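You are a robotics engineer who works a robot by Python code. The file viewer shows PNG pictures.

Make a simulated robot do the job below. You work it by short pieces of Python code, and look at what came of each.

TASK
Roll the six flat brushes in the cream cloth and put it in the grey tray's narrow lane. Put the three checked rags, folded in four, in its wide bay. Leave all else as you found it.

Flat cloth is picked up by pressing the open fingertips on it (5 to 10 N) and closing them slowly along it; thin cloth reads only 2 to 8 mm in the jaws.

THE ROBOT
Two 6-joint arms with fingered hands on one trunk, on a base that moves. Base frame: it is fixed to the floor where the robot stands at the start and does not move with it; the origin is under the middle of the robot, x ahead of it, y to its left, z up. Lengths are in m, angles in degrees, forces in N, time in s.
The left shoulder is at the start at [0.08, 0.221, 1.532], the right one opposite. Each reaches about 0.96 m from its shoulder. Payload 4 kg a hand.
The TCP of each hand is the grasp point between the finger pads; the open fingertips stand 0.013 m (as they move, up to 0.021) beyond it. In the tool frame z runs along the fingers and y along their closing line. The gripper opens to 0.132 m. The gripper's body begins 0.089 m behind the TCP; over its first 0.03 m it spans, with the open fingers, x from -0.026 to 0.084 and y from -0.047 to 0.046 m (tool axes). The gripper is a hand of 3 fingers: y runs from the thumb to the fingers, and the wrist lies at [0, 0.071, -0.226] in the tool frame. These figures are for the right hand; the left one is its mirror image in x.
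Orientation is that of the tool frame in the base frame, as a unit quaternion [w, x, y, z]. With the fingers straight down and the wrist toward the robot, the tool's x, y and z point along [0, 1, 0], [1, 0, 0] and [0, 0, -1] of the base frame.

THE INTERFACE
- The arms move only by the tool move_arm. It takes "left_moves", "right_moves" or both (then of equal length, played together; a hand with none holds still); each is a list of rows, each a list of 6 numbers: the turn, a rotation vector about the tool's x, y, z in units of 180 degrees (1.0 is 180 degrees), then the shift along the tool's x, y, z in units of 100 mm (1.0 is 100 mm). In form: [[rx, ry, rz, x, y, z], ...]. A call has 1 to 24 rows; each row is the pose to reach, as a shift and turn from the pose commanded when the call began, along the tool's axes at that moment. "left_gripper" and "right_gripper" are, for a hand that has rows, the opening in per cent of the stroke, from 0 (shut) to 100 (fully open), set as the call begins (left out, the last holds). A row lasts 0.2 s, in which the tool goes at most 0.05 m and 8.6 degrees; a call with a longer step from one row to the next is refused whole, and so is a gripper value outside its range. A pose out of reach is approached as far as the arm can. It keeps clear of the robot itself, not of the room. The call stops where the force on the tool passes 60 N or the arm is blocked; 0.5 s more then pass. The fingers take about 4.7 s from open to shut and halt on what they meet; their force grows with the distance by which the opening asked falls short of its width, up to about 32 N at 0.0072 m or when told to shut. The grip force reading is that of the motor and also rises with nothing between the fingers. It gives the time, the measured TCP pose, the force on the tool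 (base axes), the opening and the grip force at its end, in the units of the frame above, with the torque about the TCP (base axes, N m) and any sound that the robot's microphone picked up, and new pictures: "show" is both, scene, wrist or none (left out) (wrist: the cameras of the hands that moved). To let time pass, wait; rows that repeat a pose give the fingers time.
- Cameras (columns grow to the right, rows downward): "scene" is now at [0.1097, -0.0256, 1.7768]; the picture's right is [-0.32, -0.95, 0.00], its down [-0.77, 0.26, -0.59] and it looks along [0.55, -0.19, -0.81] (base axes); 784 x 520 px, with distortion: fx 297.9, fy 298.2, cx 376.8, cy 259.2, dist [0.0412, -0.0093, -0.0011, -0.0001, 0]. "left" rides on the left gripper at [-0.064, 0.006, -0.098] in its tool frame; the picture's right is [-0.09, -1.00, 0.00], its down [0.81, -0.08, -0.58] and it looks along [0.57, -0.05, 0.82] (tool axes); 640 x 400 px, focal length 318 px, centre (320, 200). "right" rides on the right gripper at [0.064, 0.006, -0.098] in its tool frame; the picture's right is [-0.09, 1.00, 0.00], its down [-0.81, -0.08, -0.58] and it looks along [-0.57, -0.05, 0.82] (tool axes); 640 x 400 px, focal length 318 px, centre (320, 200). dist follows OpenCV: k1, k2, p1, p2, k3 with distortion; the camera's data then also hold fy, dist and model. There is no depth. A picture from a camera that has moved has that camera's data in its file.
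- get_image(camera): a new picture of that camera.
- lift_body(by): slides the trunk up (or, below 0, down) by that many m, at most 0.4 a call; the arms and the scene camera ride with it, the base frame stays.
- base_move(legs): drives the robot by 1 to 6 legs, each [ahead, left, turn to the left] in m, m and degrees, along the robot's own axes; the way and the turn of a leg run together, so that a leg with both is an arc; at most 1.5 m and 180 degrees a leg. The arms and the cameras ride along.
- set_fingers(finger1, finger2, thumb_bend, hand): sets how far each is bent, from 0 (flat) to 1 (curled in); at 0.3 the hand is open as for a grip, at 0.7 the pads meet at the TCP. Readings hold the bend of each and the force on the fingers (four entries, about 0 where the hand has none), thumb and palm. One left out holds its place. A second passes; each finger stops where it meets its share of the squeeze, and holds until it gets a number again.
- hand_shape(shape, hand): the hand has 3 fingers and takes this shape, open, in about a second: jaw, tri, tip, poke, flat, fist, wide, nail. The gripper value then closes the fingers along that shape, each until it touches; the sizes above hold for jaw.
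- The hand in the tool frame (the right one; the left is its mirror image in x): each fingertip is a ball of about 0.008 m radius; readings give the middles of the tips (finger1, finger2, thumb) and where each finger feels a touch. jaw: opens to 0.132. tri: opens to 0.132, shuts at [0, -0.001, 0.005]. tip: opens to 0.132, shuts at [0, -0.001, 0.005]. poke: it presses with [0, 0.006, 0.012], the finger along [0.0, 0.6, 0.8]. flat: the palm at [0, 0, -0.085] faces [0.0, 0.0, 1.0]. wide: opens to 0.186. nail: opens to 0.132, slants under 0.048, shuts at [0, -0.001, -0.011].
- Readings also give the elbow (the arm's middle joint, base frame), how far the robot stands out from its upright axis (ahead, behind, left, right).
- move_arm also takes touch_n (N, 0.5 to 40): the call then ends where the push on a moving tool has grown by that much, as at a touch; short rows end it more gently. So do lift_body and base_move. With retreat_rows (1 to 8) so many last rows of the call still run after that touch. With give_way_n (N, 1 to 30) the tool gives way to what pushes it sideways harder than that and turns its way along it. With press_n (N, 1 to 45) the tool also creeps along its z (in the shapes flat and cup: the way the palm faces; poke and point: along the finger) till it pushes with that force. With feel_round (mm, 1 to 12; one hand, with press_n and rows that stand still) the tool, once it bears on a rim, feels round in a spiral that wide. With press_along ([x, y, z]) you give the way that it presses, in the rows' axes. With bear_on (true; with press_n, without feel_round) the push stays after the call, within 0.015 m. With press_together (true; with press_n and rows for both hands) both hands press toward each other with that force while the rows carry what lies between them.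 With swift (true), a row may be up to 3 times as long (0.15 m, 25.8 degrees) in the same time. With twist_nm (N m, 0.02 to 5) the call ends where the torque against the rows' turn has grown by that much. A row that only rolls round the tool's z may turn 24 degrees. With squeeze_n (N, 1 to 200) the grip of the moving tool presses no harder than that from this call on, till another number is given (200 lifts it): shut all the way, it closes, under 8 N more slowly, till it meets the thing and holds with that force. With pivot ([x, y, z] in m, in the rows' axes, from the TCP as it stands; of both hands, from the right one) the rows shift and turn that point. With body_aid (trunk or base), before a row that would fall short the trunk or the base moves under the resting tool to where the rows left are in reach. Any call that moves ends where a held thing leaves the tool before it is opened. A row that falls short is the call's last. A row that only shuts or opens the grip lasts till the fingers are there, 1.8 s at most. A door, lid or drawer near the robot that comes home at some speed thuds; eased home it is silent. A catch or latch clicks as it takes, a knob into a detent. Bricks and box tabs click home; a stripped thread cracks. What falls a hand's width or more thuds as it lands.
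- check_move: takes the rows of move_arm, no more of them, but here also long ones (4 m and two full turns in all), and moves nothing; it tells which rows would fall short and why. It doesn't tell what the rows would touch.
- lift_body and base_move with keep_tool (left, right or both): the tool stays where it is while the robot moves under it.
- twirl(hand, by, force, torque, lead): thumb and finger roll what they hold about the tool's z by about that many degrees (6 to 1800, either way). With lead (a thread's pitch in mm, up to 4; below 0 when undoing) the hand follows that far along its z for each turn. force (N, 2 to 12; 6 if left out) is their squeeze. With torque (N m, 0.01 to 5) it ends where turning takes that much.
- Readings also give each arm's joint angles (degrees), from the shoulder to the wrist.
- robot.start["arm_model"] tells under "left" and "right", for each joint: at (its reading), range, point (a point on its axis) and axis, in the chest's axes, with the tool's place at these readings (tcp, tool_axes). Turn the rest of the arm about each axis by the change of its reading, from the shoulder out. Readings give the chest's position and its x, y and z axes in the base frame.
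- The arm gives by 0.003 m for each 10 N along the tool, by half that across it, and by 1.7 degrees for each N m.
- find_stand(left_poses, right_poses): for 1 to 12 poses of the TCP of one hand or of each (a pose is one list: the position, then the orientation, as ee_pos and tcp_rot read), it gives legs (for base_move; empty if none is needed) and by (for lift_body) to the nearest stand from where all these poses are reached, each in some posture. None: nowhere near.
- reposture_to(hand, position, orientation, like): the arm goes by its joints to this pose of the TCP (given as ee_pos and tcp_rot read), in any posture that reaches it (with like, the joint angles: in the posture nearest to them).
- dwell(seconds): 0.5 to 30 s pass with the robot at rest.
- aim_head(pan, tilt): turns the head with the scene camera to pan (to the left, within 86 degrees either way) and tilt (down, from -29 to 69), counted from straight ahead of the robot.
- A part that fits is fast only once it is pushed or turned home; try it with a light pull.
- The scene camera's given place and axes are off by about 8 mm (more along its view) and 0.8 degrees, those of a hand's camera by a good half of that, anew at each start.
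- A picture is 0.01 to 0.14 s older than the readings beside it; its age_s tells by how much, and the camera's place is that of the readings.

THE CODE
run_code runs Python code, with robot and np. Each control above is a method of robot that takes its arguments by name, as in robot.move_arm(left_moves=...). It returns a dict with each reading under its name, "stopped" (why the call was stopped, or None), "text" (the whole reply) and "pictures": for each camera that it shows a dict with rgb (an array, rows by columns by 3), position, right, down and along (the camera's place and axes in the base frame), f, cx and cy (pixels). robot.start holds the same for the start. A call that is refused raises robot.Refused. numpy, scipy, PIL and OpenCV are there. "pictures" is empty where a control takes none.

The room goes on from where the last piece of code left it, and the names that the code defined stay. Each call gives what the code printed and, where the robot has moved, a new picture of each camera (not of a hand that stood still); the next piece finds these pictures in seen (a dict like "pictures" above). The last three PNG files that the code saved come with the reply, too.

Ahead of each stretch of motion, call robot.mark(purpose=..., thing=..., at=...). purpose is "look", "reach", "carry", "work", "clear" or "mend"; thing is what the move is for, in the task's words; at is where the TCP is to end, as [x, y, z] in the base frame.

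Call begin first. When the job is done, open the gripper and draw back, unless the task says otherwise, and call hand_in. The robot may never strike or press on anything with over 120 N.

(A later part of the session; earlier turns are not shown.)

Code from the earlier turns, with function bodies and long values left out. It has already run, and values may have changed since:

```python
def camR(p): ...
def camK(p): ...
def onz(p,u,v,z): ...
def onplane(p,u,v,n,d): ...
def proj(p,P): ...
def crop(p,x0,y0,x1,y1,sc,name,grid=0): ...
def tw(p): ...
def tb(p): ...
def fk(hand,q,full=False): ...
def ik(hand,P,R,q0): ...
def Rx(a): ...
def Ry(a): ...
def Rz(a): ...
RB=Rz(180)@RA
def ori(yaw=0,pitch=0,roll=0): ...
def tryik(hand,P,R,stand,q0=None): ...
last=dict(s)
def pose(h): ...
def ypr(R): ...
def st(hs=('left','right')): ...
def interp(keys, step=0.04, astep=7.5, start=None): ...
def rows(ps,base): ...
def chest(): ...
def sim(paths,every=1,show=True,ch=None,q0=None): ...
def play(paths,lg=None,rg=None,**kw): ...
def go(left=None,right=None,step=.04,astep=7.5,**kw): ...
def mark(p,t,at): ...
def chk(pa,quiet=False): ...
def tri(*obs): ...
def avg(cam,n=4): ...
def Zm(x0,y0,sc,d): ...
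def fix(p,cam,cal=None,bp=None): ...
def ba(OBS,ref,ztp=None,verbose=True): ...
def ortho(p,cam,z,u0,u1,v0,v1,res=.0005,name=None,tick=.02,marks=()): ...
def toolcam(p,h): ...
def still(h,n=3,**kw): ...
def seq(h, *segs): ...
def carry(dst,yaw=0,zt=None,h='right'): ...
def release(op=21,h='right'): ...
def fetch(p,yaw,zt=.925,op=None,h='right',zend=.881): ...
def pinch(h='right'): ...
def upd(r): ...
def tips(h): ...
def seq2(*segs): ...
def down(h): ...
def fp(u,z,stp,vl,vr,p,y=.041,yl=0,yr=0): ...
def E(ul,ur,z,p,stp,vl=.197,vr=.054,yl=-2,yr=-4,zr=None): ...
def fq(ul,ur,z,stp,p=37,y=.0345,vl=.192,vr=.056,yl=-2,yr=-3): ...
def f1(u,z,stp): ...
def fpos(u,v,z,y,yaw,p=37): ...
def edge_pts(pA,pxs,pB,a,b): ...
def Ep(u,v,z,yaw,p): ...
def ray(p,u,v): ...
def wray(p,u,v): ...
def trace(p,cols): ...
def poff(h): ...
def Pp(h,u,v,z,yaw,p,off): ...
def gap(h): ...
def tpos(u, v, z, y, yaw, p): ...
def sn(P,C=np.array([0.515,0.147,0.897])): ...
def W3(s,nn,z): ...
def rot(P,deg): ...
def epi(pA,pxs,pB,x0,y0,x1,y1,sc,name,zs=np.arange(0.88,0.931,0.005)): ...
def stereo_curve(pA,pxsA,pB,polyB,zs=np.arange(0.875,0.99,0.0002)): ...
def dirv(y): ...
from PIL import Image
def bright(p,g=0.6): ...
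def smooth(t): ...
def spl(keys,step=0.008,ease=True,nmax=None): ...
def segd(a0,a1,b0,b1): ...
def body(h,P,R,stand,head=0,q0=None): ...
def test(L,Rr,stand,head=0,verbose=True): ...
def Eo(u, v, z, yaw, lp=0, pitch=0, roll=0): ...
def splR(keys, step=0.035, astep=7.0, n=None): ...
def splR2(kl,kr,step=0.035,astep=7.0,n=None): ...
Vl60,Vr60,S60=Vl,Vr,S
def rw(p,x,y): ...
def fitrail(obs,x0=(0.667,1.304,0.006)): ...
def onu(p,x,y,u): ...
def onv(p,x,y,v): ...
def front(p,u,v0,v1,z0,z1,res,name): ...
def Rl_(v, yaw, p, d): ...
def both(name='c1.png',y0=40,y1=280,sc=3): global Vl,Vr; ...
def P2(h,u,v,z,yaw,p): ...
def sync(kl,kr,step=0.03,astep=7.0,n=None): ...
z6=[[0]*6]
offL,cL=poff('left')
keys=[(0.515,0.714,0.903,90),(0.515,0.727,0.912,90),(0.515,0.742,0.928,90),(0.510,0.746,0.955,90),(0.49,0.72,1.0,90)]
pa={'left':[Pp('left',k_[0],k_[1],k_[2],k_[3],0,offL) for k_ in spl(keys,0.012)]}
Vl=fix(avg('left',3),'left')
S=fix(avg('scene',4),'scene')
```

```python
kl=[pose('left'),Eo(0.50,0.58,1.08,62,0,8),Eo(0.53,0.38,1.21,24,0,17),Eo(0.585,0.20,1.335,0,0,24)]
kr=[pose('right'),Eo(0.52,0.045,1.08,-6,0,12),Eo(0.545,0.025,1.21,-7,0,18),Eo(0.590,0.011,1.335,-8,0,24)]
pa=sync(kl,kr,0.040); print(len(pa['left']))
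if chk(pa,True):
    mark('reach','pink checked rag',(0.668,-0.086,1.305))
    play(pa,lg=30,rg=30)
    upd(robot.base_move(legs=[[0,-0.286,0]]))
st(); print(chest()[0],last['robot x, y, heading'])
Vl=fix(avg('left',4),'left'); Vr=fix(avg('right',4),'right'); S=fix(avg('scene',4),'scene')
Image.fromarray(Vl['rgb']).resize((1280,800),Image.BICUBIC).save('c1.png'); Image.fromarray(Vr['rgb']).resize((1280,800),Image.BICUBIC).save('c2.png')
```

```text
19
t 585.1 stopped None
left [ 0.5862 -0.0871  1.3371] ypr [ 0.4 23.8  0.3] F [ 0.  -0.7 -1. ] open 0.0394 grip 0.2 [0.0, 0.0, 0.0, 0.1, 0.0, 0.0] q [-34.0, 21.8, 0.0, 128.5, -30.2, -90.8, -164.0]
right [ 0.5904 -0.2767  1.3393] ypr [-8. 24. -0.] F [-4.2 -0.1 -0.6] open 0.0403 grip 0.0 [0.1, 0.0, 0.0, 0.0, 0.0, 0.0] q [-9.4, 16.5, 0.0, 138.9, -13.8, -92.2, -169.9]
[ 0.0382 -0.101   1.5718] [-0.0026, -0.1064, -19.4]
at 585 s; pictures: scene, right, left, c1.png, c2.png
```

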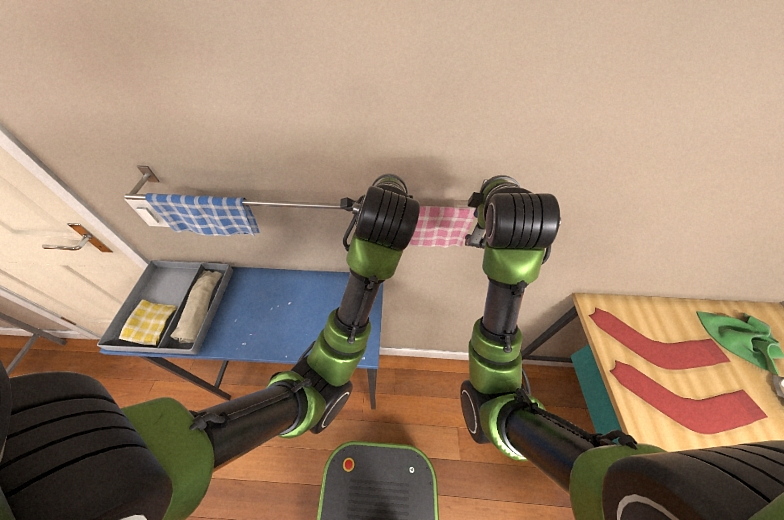

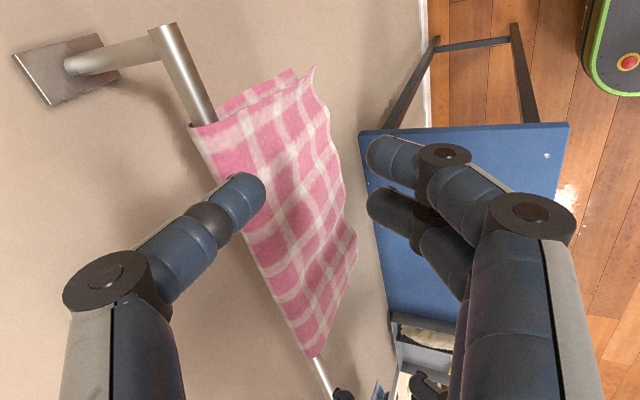

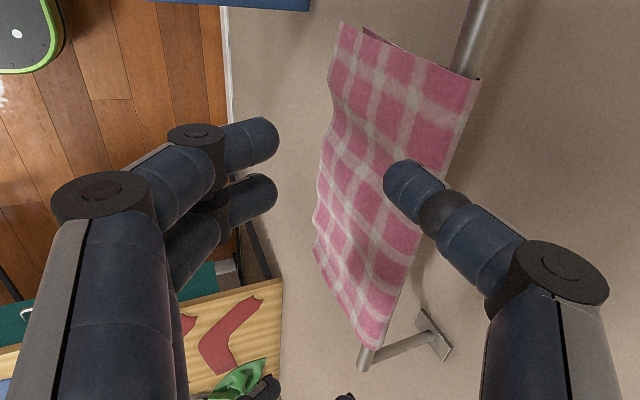

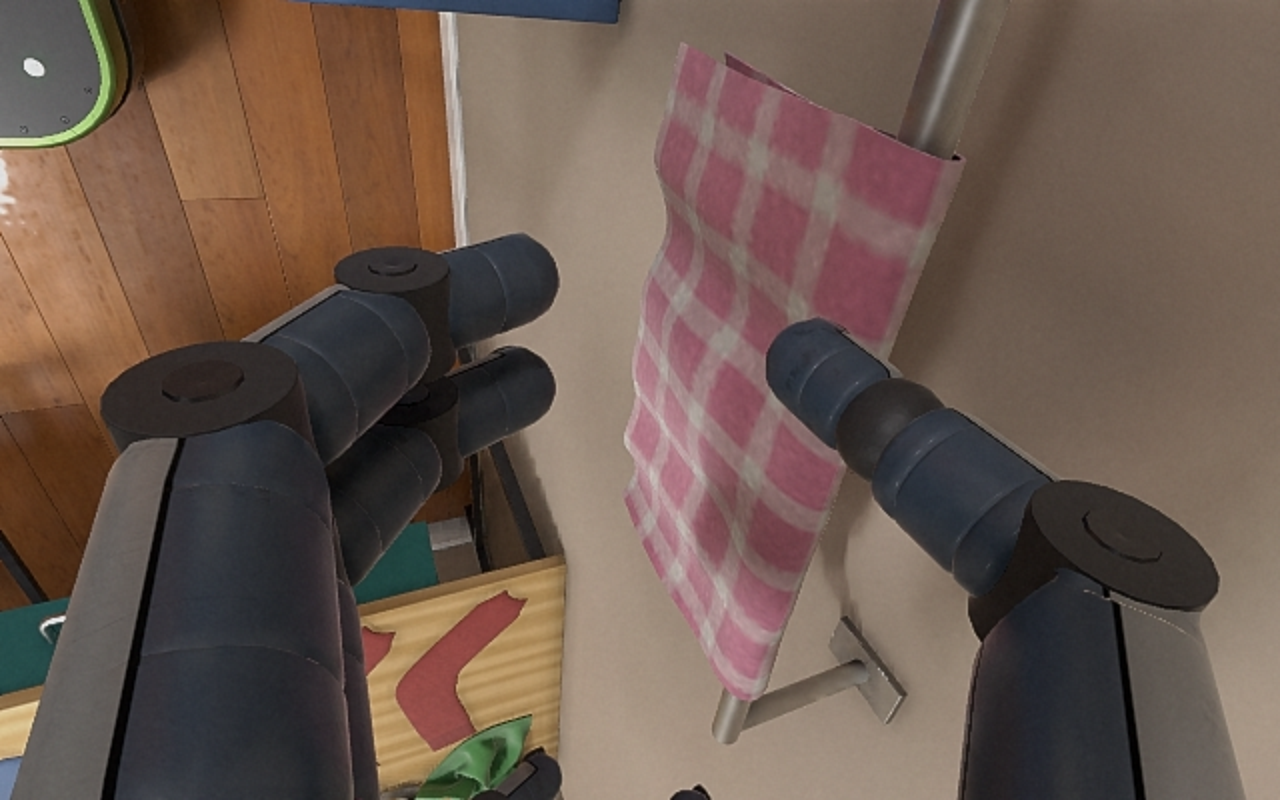

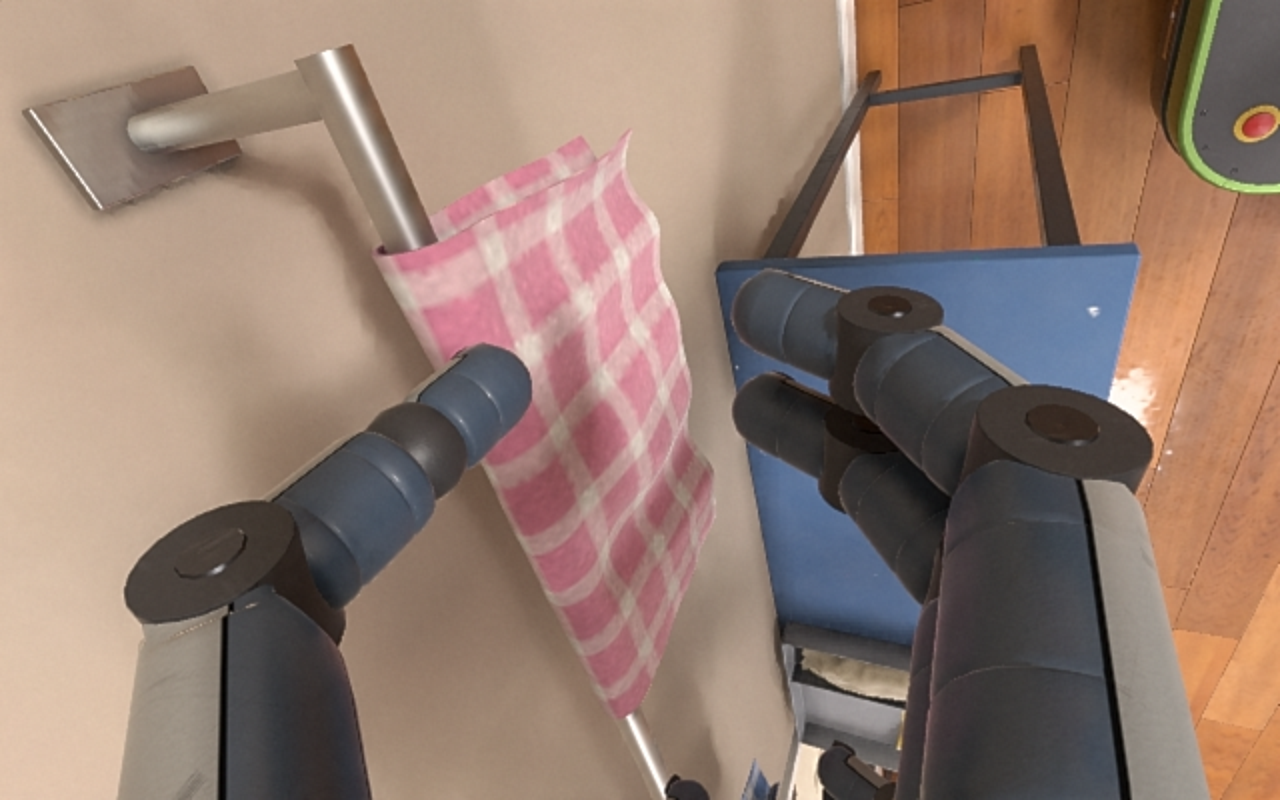

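```python
print('top left',tri((Vl,471,79),(Vr,309,359)))
print('top right',tri((Vl,372,349),(Vr,195,127)))
print('hem L',tri((Vl,341,22),(Vr,357,256)),'hem R',tri((Vl,312,249),(Vr,315,65)))
print('L stripes',[onu(Vl,x,y,0.660).round(4).tolist() for x,y in [(423,59),(386,45),(360,33),(341,22)]],'back hem',onu(Vl,363,27,0.677).round(4))
print('R stripes',[onu(Vr,x,y,0.659).round(4).tolist() for x,y in [(242,112),(277,95),(301,81),(315,65)]],'back hem',onu(Vr,291,68,0.677).round(4))
print('yellow ref L',[onu(Vl60,x,y,0.660).round(4).tolist() for x,y in [(420,62),(384,49)]],onu(Vl60,362,37,0.677).round(4))
print(fitrail([(Vl,(470,2)),(Vl,(450,66)),(Vl,(504,2)),(Vl,(479,75)),(Vr,(162,62)),(Vr,(192,123)),(Vr,(180,30)),(Vr,(217,119))]))
crop(Vl,320,0,520,120,6,'c1.png',grid=10); crop(Vr,140,15,340,145,6,'c2.png',grid=10)
```

```text
top left (array([ 0.6673, -0.0608,  1.3122]), [0.6, 0.3])
top right (array([ 0.6687, -0.2972,  1.3118]), [1.1, 1.8])
hem L (array([ 0.6654, -0.0558,  1.1736]), [0.4, 0.2]) hem R (array([ 0.6594, -0.2888,  1.1835]), [0.5, 0.8])
L stripes [[0.66, -0.0583, 1.2843], [0.66, -0.0584, 1.2484], [0.66, -0.0571, 1.2151], [0.66, -0.0546, 1.1847]] back hem [ 0.677  -0.0564  1.189 ]
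R stripes [[0.659, -0.2932, 1.2856], [0.659, -0.2884, 1.2468], [0.659, -0.2855, 1.2111], [0.659, -0.2888, 1.1829]] back hem [ 0.677  -0.2908  1.1905]
yellow ref L [[0.66, 0.2254, 1.2823], [0.66, 0.2247, 1.2462]] [0.677  0.2224 1.186 ]
(array([0.6541, 1.3185, 0.006 ]), array([ 0.0001, -0.0001, -0.0002,  0.0007, -0.0002, -0.0003,  0.0003, -0.0003,  0.    ]))
at 585 s; pictures: c1.png, c2.png
```

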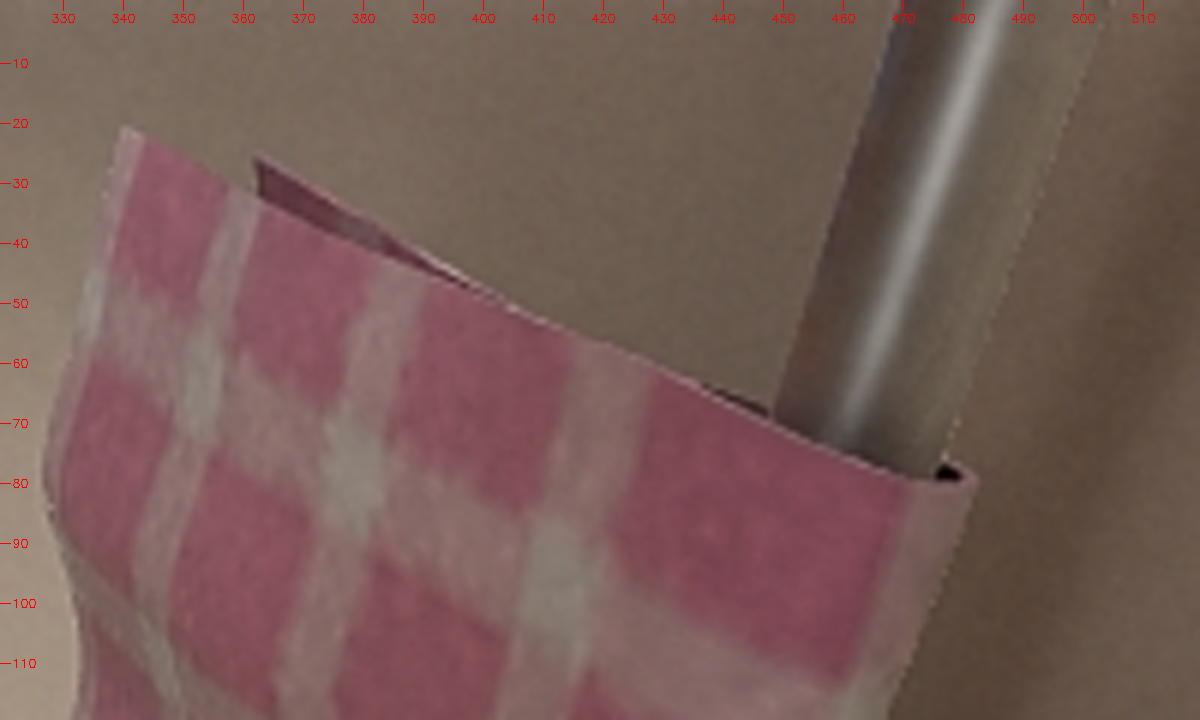

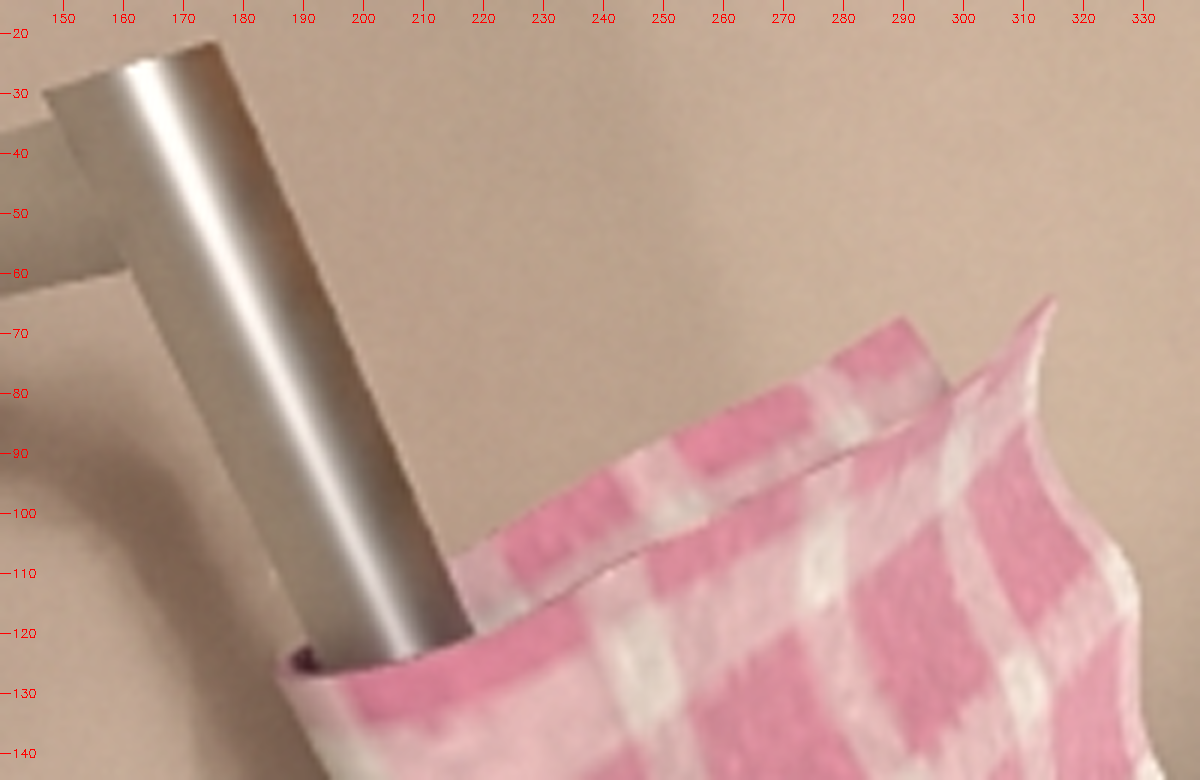

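```python
RU,RZ=0.6693,1.3027
def railpick(name,vl,vr,pl,pr,yl=0,yr=-6):
    kl=[pose('left'),Rl_(vl,yl,pl,-0.035),Rl_(vl,yl,pl,0.003)]
    kr=[pose('right'),Rl_(vr,yr,pr,-0.035),Rl_(vr,yr,pr,0.003)]
    pa=sync(kl,kr,0.013)
    ds=np.r_[np.linspace(0.0015,-0.006,6),np.linspace(-0.007,-0.016,10),-0.0175,-0.019,-0.020]
    pb={'left':[Rl_(vl,yl,pl,d_) for d_ in ds],'right':[Rl_(vr,yr,pr,d_) for d_ in ds]}
    if not chk({h:pa[h]+pb[h][-1:] for h in pa},True): return False
    mark('reach',name,(RU,vl,1.305))
    play(pa)
    play({h:[pa[h][-1]]*7 for h in pa},lg=0,rg=0,squeeze_n=8)
    print('closed',gap('left'),gap('right')); 
    if not (0.027<gap('left')<0.036 and 0.027<gap('right')<0.036): return False
    mark('carry',name,(RU-0.01,vl,1.325))
    play(pb,lg=0,rg=0)
    return True
print(railpick('pink checked rag',-0.085,-0.273,26,26,0,-7))
st(); print(gap('left'),gap('right'))
both()
```

```text
closed 0.0317 0.0327
True
t 594.5 stopped None
left [ 0.6591 -0.0853  1.3243] ypr [ 0.  26.2 -0.2] F [ 0.4 -0.8 -1.9] open 0.0016 grip 7.6 [0.0, 0.0, 0.1, 0.0, 0.0, 0.1] q [-28.6, 25.1, 0.0, 117.6, -26.1, -80.3, -162.9]
right [ 0.6589 -0.2727  1.3251] ypr [-6.7 25.9  0.2] F [-4.7  0.1 -0.9] open 0.0083 grip 7.9 [0.0, 0.1, 0.0, 0.0, 0.0, 0.1] q [-8.3, 19.9, 0.0, 127.1, -12.2, -81.8, -169.3]
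0.0153 0.0169
at 595 s; pictures: scene, right, left, c1.png
```

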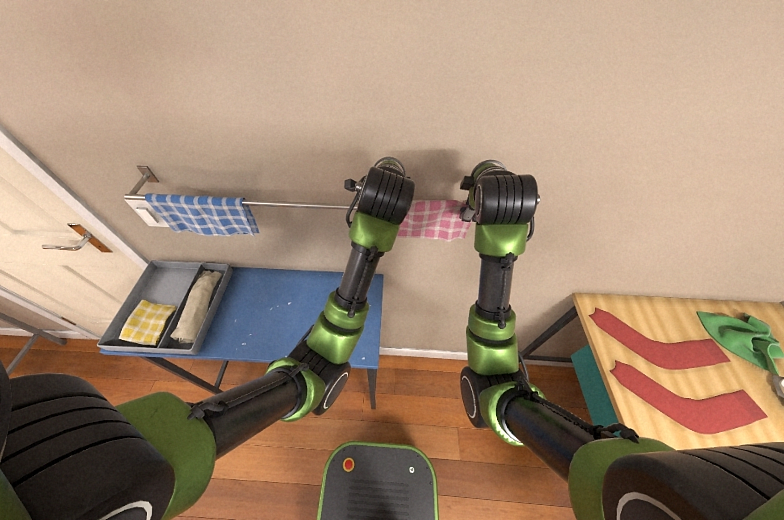

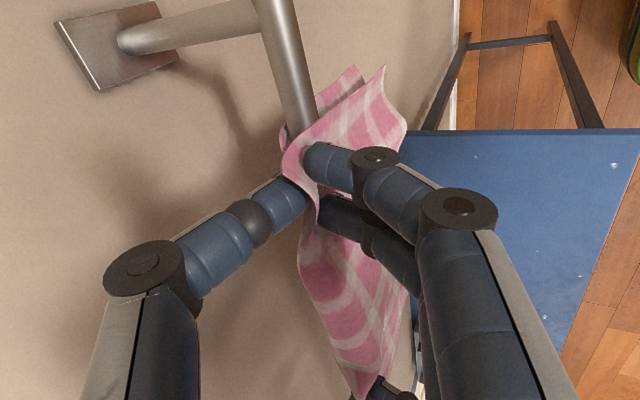

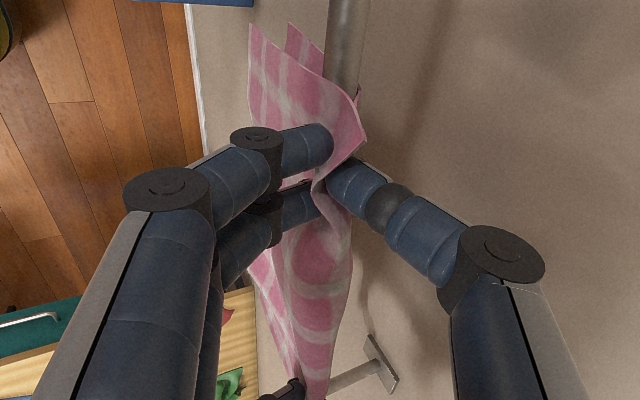

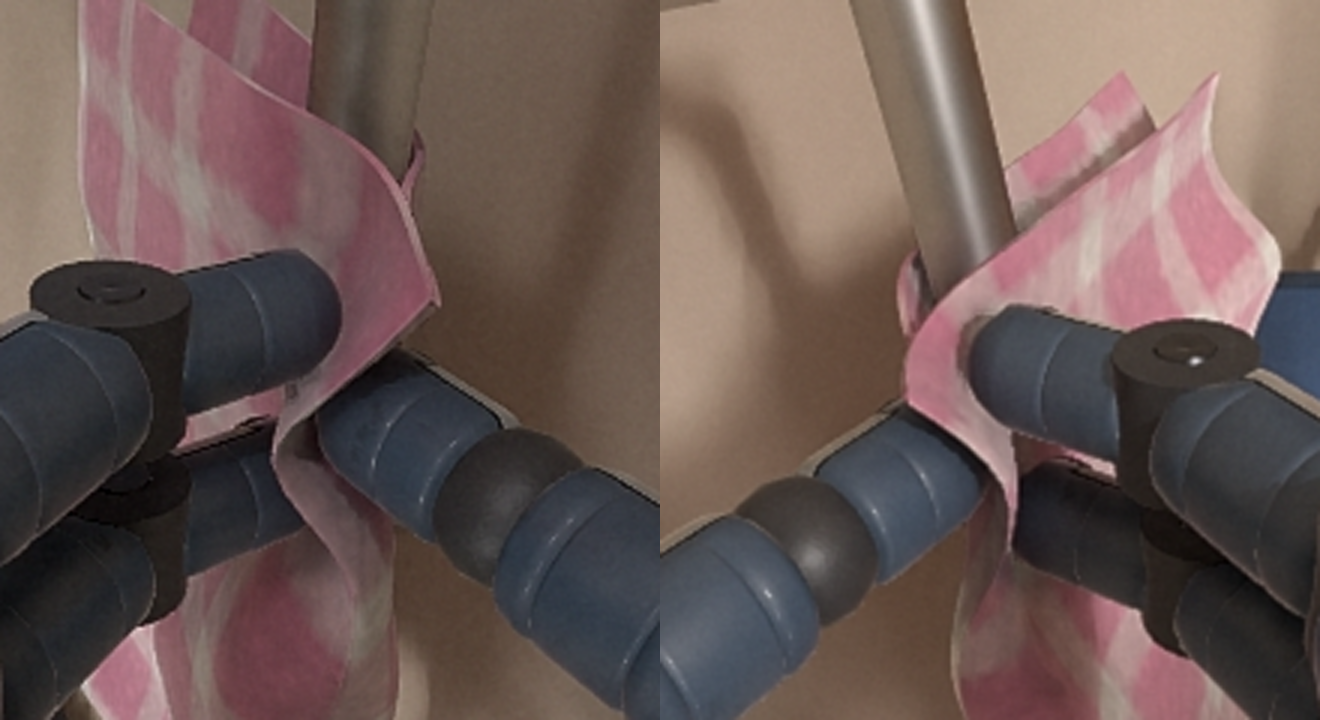

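```python
offL,cL=poff('left'); offR,cR=poff('right'); print(cL,cR)
w=(cL[1]-cR[1])/2; vc=(cL[1]+cR[1])/2
K=[(0.645,vc,1.337,26,26,0,-7),(0.605,vc,1.345,24,24,0,-8)]
kl=[pose('left')]+[P2('left',u_,v_+w-0.001,z_,yl,pl) for u_,v_,z_,pl,pr,yl,yr in K]
kr=[pose('right')]+[P2('right',u_,v_-w+0.001,z_,yr,pr) for u_,v_,z_,pl,pr,yl,yr in K]
pa=sync(kl,kr,0.014)
if chk(pa,True):
    mark('carry','pink checked rag',(0.54,-0.085,1.30))
    play(pa,lg=0,rg=0,squeeze_n=12)
st(); print(gap('left'),gap('right'))
both(y0=100,y1=260,sc=3)
```

```text
[ 0.6605 -0.0848  1.3209] [ 0.6626 -0.2728  1.3246]
t 596.5 stopped None
left [ 0.6036 -0.0861  1.3488] ypr [ 0.1 23.7  0.2] F [ 0.8 -0.1 -1. ] open 0.0016 grip 11.7 [0.0, 0.1, 0.1, 0.0, 0.1, 0.1] q [-32.2, 24.7, 0.0, 126.3, -28.3, -91.0, -165.3]
right [ 0.6013 -0.2721  1.3452] ypr [-8.2 23.8 -0.4] F [-4.  -0.3 -0.8] open 0.0064 grip 12.1 [0.1, 0.0, 0.0, 0.0, 0.1, 0.0] q [-10.3, 18.7, 0.0, 136.8, -15.0, -92.6, -169.9]
0.0153 0.0144
at 597 s; pictures: scene, right, left, c1.png
```

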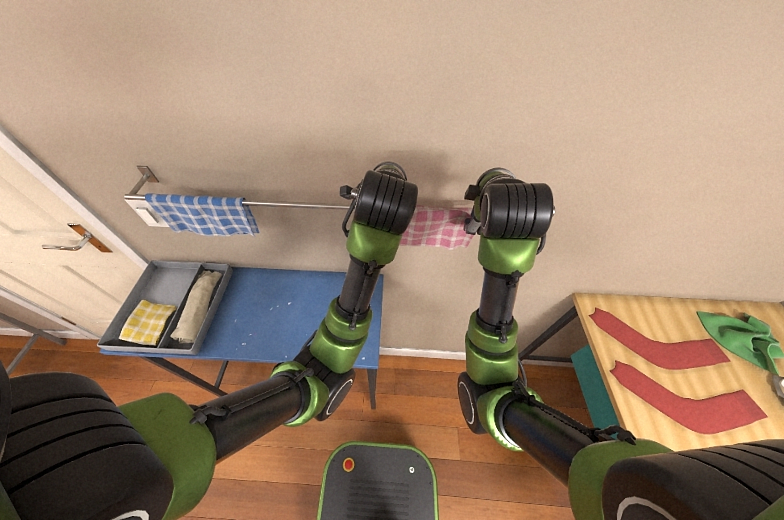

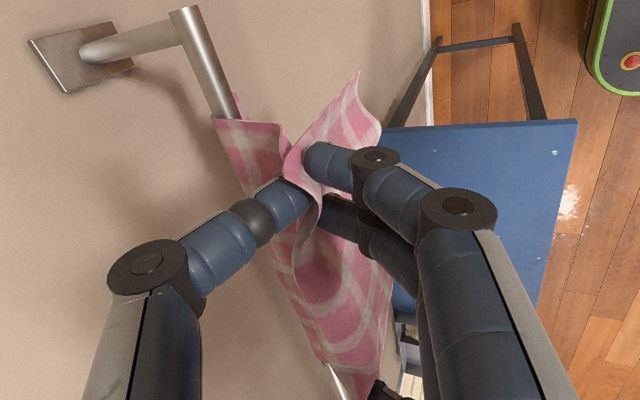

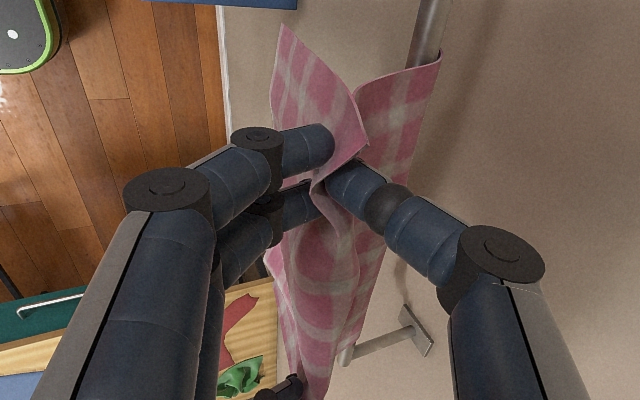

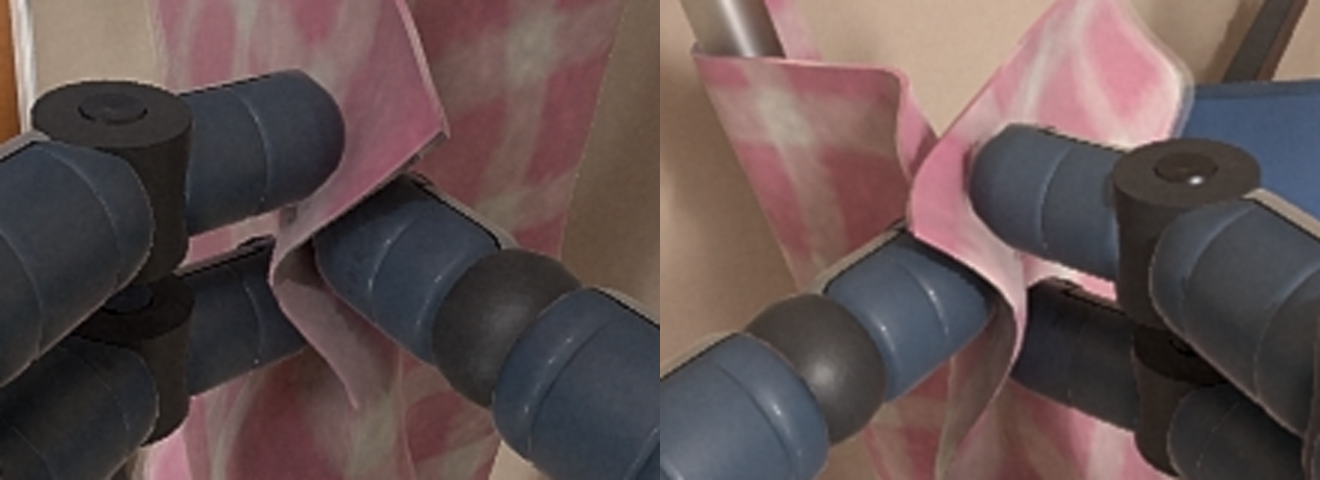

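```python
offL,cL=poff('left'); offR,cR=poff('right'); print(cL,cR)
w=(cL[1]-cR[1])/2; vc=(cL[1]+cR[1])/2
K=[(0.556,vc+0.005,1.345,22,24,0,-8),(0.540,vc+0.02,1.30,22,22,0,-7),(0.565,vc+0.07,1.16,19,19,1,-4),(0.615,-0.076,1.040,12,12,1,-2)]
kl=[pose('left')]+[P2('left',u_,v_+w,z_,yl,pl) for u_,v_,z_,pl,pr,yl,yr in K]
kr=[pose('right')]+[P2('right',u_,v_-w,z_,yr,pr) for u_,v_,z_,pl,pr,yl,yr in K]
pa=sync(kl,kr,0.026); print(len(pa['left']))
if chk(pa,True):
    mark('carry','pink checked rag',(0.615,0.424,1.04))
    r=play(pa)
    print(gap('left'),gap('right'))
    if not r['stopped']: upd(robot.base_move(legs=[[0,0.406,0]]))
st(); print(gap('left'),gap('right'),chest()[0])
both(y0=0,y1=400,sc=2.6)
```

```text
[ 0.6048 -0.0855  1.3453] [ 0.6049 -0.2725  1.3441]
17
0.0153 0.014
t 605.5 stopped None
left [0.6126 0.4255 1.0434] ypr [ 0.8 12.1  0.3] F [-0.3  0.4 -0.2] open 0.0016 grip 12.5 [0.0, 0.1, 0.0, 0.1, 0.1, 0.0] q [-15.6, 2.9, 0.0, 102.0, -15.5, -54.8, -160.9]
right [0.6108 0.2402 1.0417] ypr [-2.  12.1  0.2] F [-2.1 -0.  -1.1] open 0.0064 grip 12.0 [0.0, 0.0, 0.0, 0.1, 0.0, 0.0] q [-22.0, 4.6, 0.0, 99.7, -22.5, -56.6, -151.4]
0.0153 0.014 [0.0354 0.3065 1.5718]
at 606 s; pictures: scene, right, left, c1.png
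```

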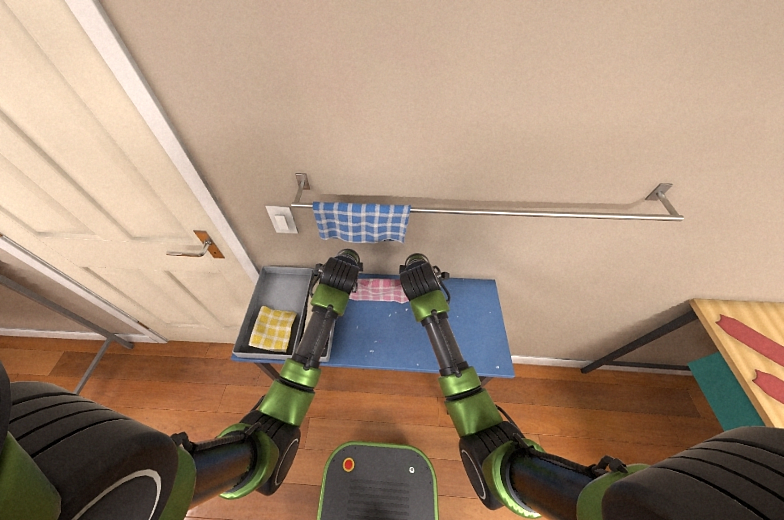

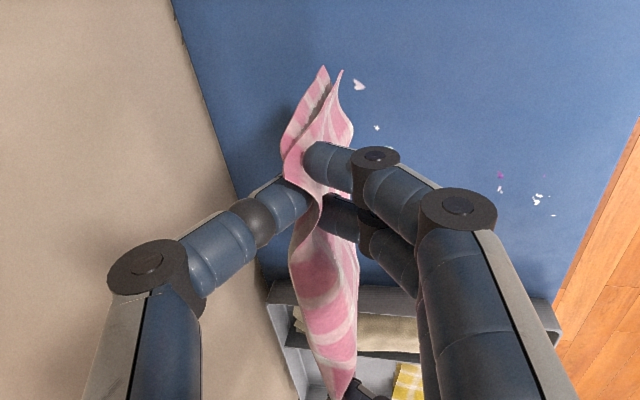

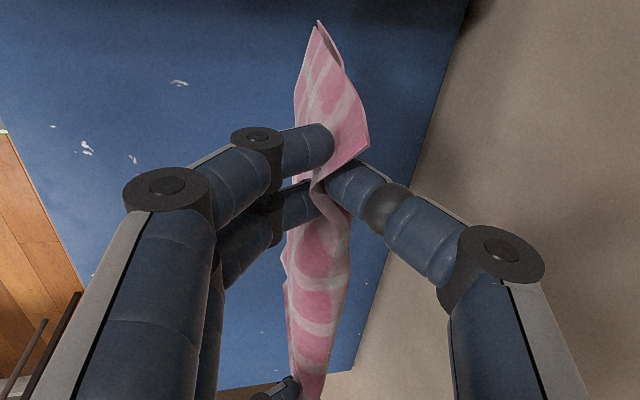

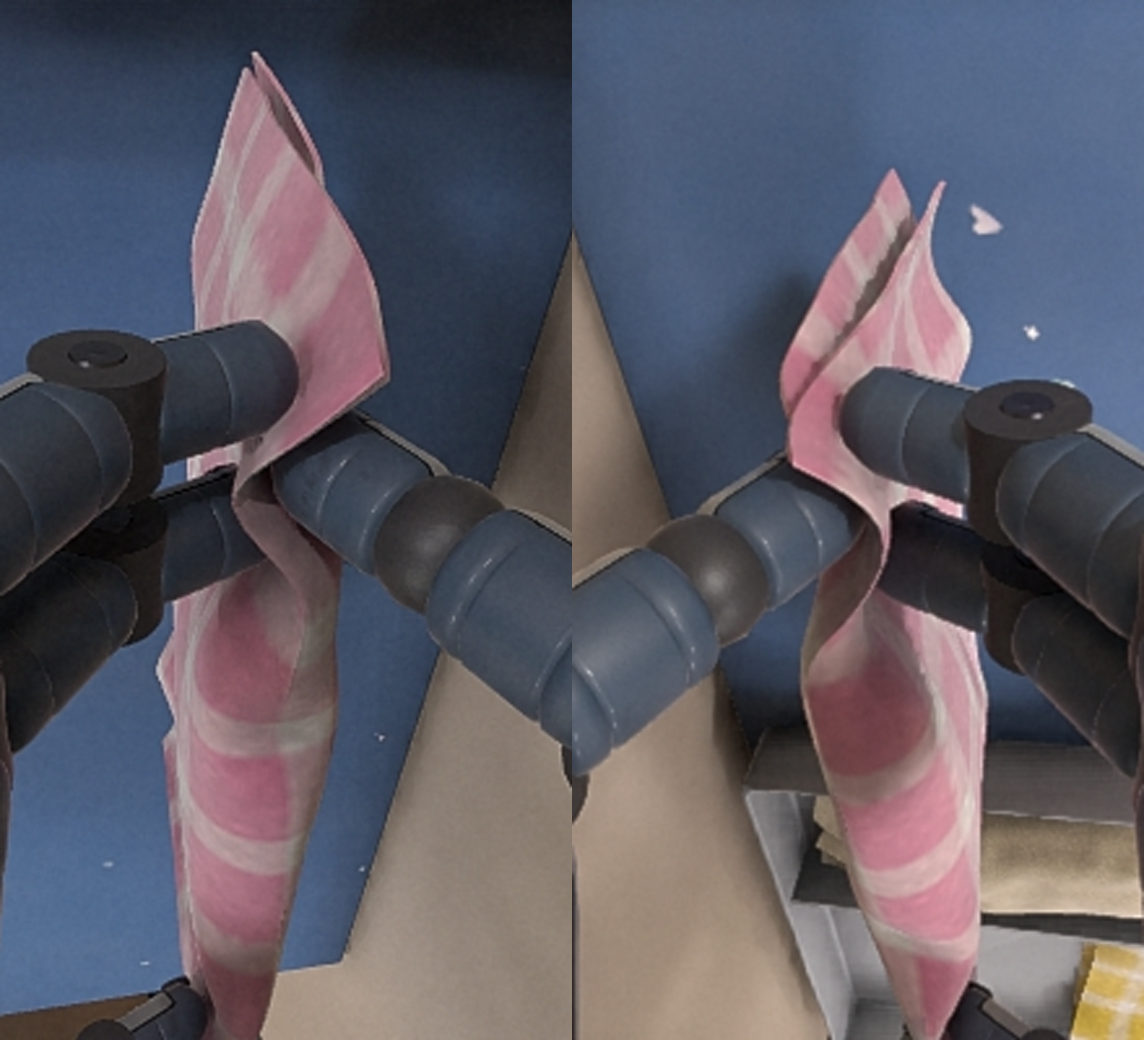

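```python
def laydown(name,vcen,yl=1,yr=-2,rpark=None):
    global offL,offR
    offL,cL=poff('left'); offR,cR=poff('right'); w=(cL[1]-cR[1])/2
    K=[(0.610,1.008,12),(0.586,0.969,14),(0.545,0.928,17),(0.500,0.904,20),(0.472,0.897,20)]
    kl=[pose('left')]+[P2('left',u_,vcen+w,z_,yl,p_) for u_,z_,p_ in K]
    kr=[pose('right')]+[P2('right',u_,vcen-w,z_,yr,p_) for u_,z_,p_ in K]
    pa=sync(kl,kr,0.017)
    if not chk(pa,True): return False
    mark('work',name,(0.47,vcen+w,0.90))
    if play(pa)['stopped']: return False
    mark('clear',name,(0.43,vcen+w,0.92))
    play({'left':[P2('left',0.472-0.003*i,vcen+w,0.897+0.0008*i,yl,20) for i in range(1,5)],'right':[P2('right',0.472-0.003*i,vcen-w,0.897+0.0008*i,yr,20) for i in range(1,5)]},lg=17,rg=17)
    kl=[pose('left'),P2('left',0.445,vcen+w,0.902,yl,20),P2('left',0.430,vcen+w,0.915,yl+1,19),P2('left',0.45,vcen+0.075,0.95,25,12),Ep(0.522,vcen+0.012,0.96,90,0)]
    kr=[pose('right'),P2('right',0.445,vcen-w,0.902,yr,20),P2('right',0.430,vcen-w,0.915,yr,19),P2('right',0.44,vcen-0.145,0.95,-3,15),rpark or Ep(0.51,vcen-0.235,0.98,-6,8)]
    pa=sync(kl,kr,0.018)
    if not chk(pa,True): return False
    n0=6
    play({h:pa[h][:n0] for h in pa})
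    mark('reach',name,(0.525,vcen,0.893))
    play({h:pa[h][n0:] for h in pa},lg=46)
    return True
print(laydown('pink checked rag',0.333))
st()
Vl=fix(avg('left',3),'left'); Vr=fix(avg('right',3),'right'); S=fix(avg('scene',4),'scene')
ortho(Vr,None,0.884,0.40,0.66,0.16,0.49,0.0004,'c1.png'); ortho(Vl,None,0.884,0.40,0.66,0.16,0.49,0.0004,'c2.png')
```

```text
True
t 615.1 stopped None
left [0.523  0.3449 0.9652] ypr [90.1 -0.2 -0.2] F [-0.7 -0.6 -0.9] open 0.0605 grip 0.0 [0.0, 0.1, 0.0, 0.1, 0.0, 0.0] q [-32.3, 16.2, 0.0, 75.0, -35.5, -110.9, -65.2]
right [0.5096 0.0966 0.9843] ypr [-6.  8. -0.] F [-1.6  0.5 -0.9] open 0.0227 grip 0.1 [0.0, 0.0, 0.0, 0.1, 0.0, 0.1] q [-2.7, -13.5, 0.0, 109.9, -8.2, -49.0, -168.1]
at 615 s; pictures: scene, right, left, c1.png, c2.png
```

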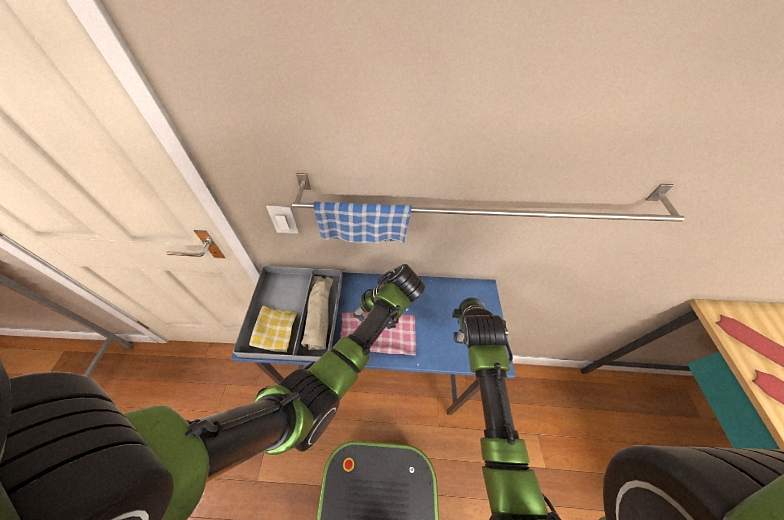

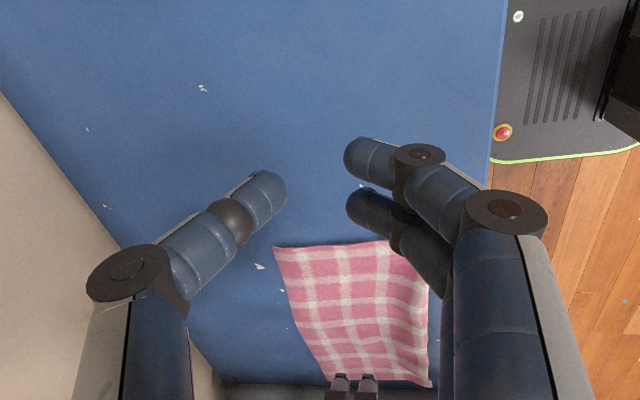

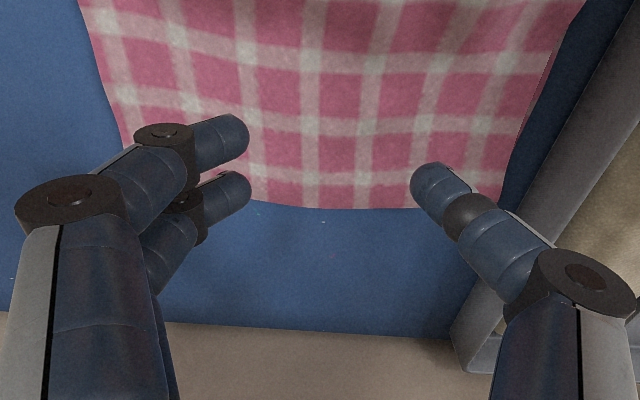

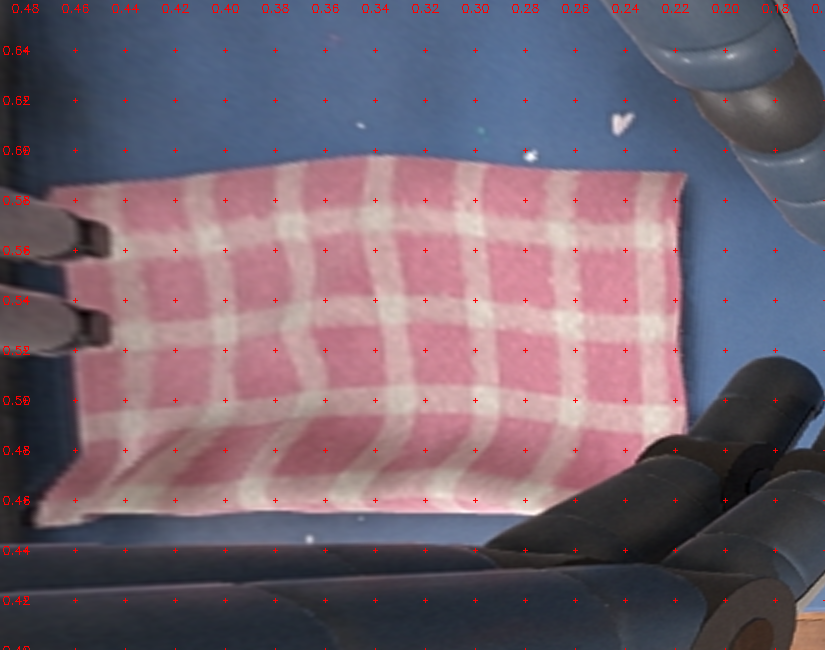

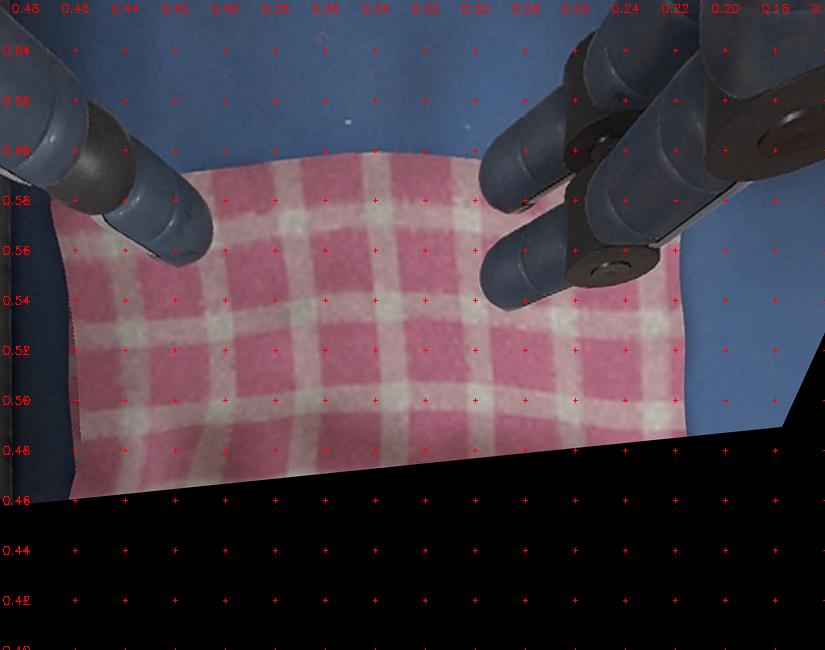

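```python
def midpinch(name,um,vm):
    pa={'left':splR([pose('left'),Ep(um,vm+0.001,0.925,90,0),Ep(um,vm,0.8945,90,0)],0.014)}
    if not chk(pa,True): return False
    mark('reach',name,(um,vm,0.895))
    play(pa,lg=46)
    upd(robot.move_arm(left_moves=z6*4,press_n=6)); print(tw(last['left_contact_force']))
    mark('work',name,(um,vm,0.895))
    upd(robot.move_arm(left_moves=z6*14,left_gripper=0,press_n=6,squeeze_n=12))
    return True
midpinch('pink checked rag',0.529,0.339)
st(['left']); print(tips('left'),gap('left'))
Vl=fix(avg('left',3),'left'); Vr=fix(avg('right',3),'right')
crop(Vr,240,200,460,400,5,'c1.png')
```

```text
[-2.3956  1.0542  9.1   ]
t 624.9 stopped None
left [0.529  0.3383 0.8954] ypr [89.8  0.2  0. ] F [ 0.4 -0.6  5.7] open 0.0 grip 12.3 [0.0, 0.0, 0.0, 0.1, 0.0, 0.0] q [-32.7, 20.4, 0.0, 57.0, -33.6, -99.4, -56.7]
[[0.5167 0.3285 0.8904]
 [0.5413 0.3288 0.8911]
 [0.5285 0.343  0.8914]] 0.0144
at 625 s; pictures: scene, left, c1.png
```

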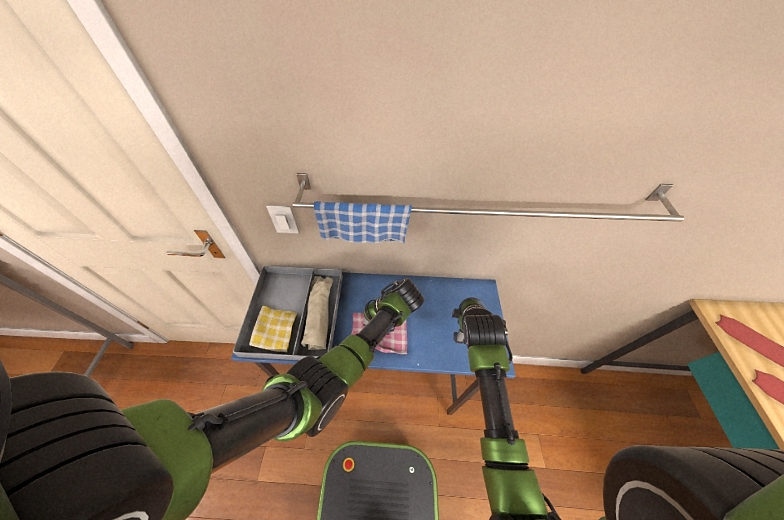

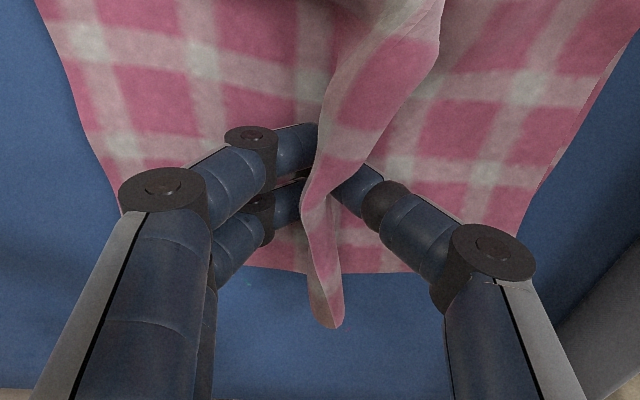

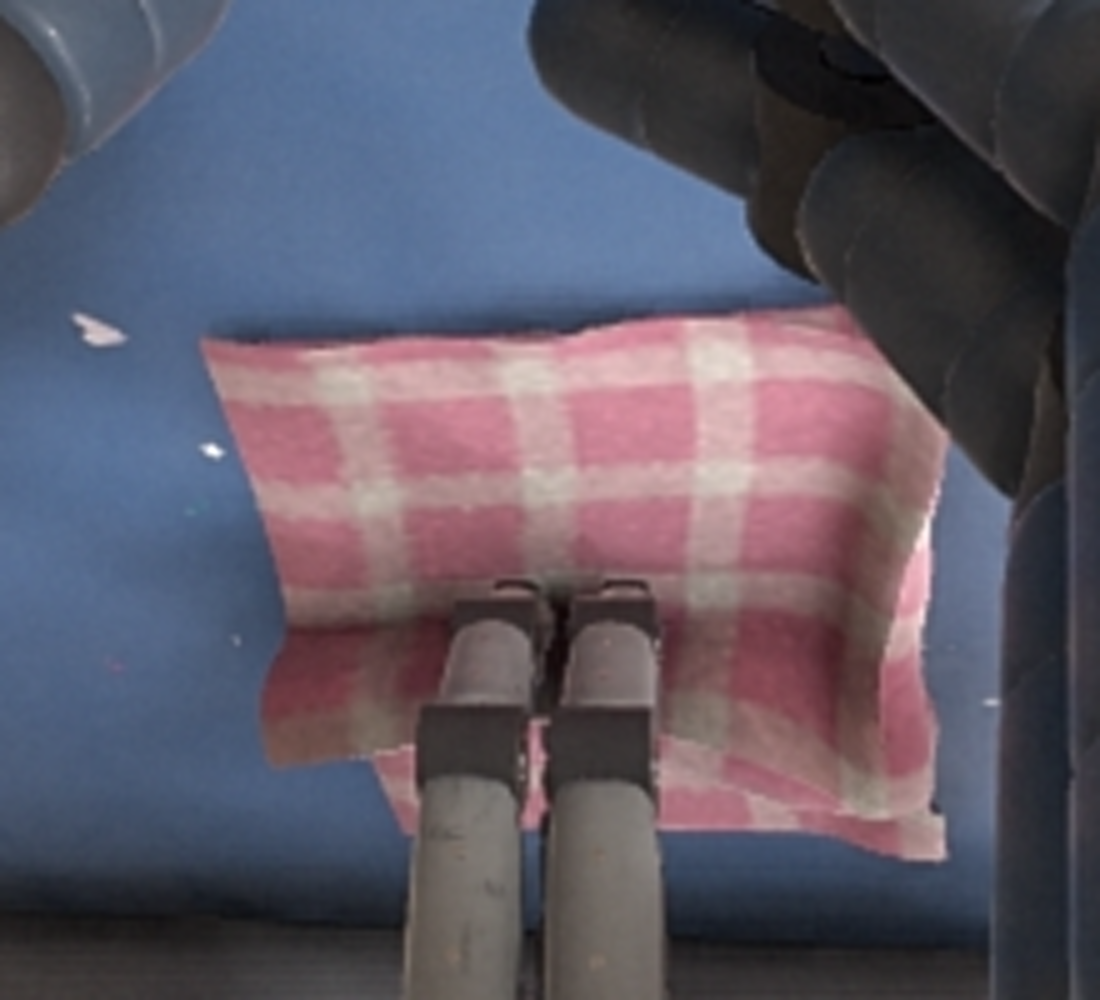

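```python
offL,cL=poff('left'); print(cL)
def Pq(u,v,z,lp=0,pitch=0,yaw=90):
    R=Ry(-pitch)@Rz(yaw)@Ry(-lp)@RB
    return (np.array([u,v,z])-R@offL,R)
keys=[(*cL,0),(cL[0],cL[1]+0.001,0.905,0),(cL[0],cL[1]+0.004,0.95,-2),(cL[0],cL[1]+0.014,0.99,-7),(cL[0],cL[1]+0.045,1.022,-9)]
pa={'left':[Pq(*k_) for k_ in spl(keys,0.015)]}
keys2=[keys[-1],(0.522,0.46,1.034,-6),(0.517,0.53,1.026,-2),(0.516,0.595,0.99,0),(0.516,0.640,0.96,0),(0.516,0.675,0.94,0)]
pb={'left':[Pq(*k_) for k_ in spl(keys2,0.022)]}
if chk({'left':pa['left']+pb['left']},True):
    mark('work','pink checked rag',(0.529,0.38,1.025))
    play(pa,lg=0); print(gap('left'))
    Vr=fix(avg('right',2),'right'); Vl=fix(avg('left',2),'left')
    Image.fromarray(np.hstack([Vl['rgb'],Vr['rgb']])).save('c1.png')
st(['left'])
```

```text
[0.5288 0.3358 0.8911]
0.014
t 628.0 stopped None
left [0.5285 0.3848 1.0227] ypr [90.1 -0.2 -8.7] F [-0.  -0.5 -0.7] open 0.0 grip 12.2 [0.0, 0.1, 0.0, 0.0, 0.0, 0.1] q [-24.0, 11.7, 0.0, 92.1, -31.4, -114.1, -76.8]
at 628 s; pictures: scene, left, c1.png
```

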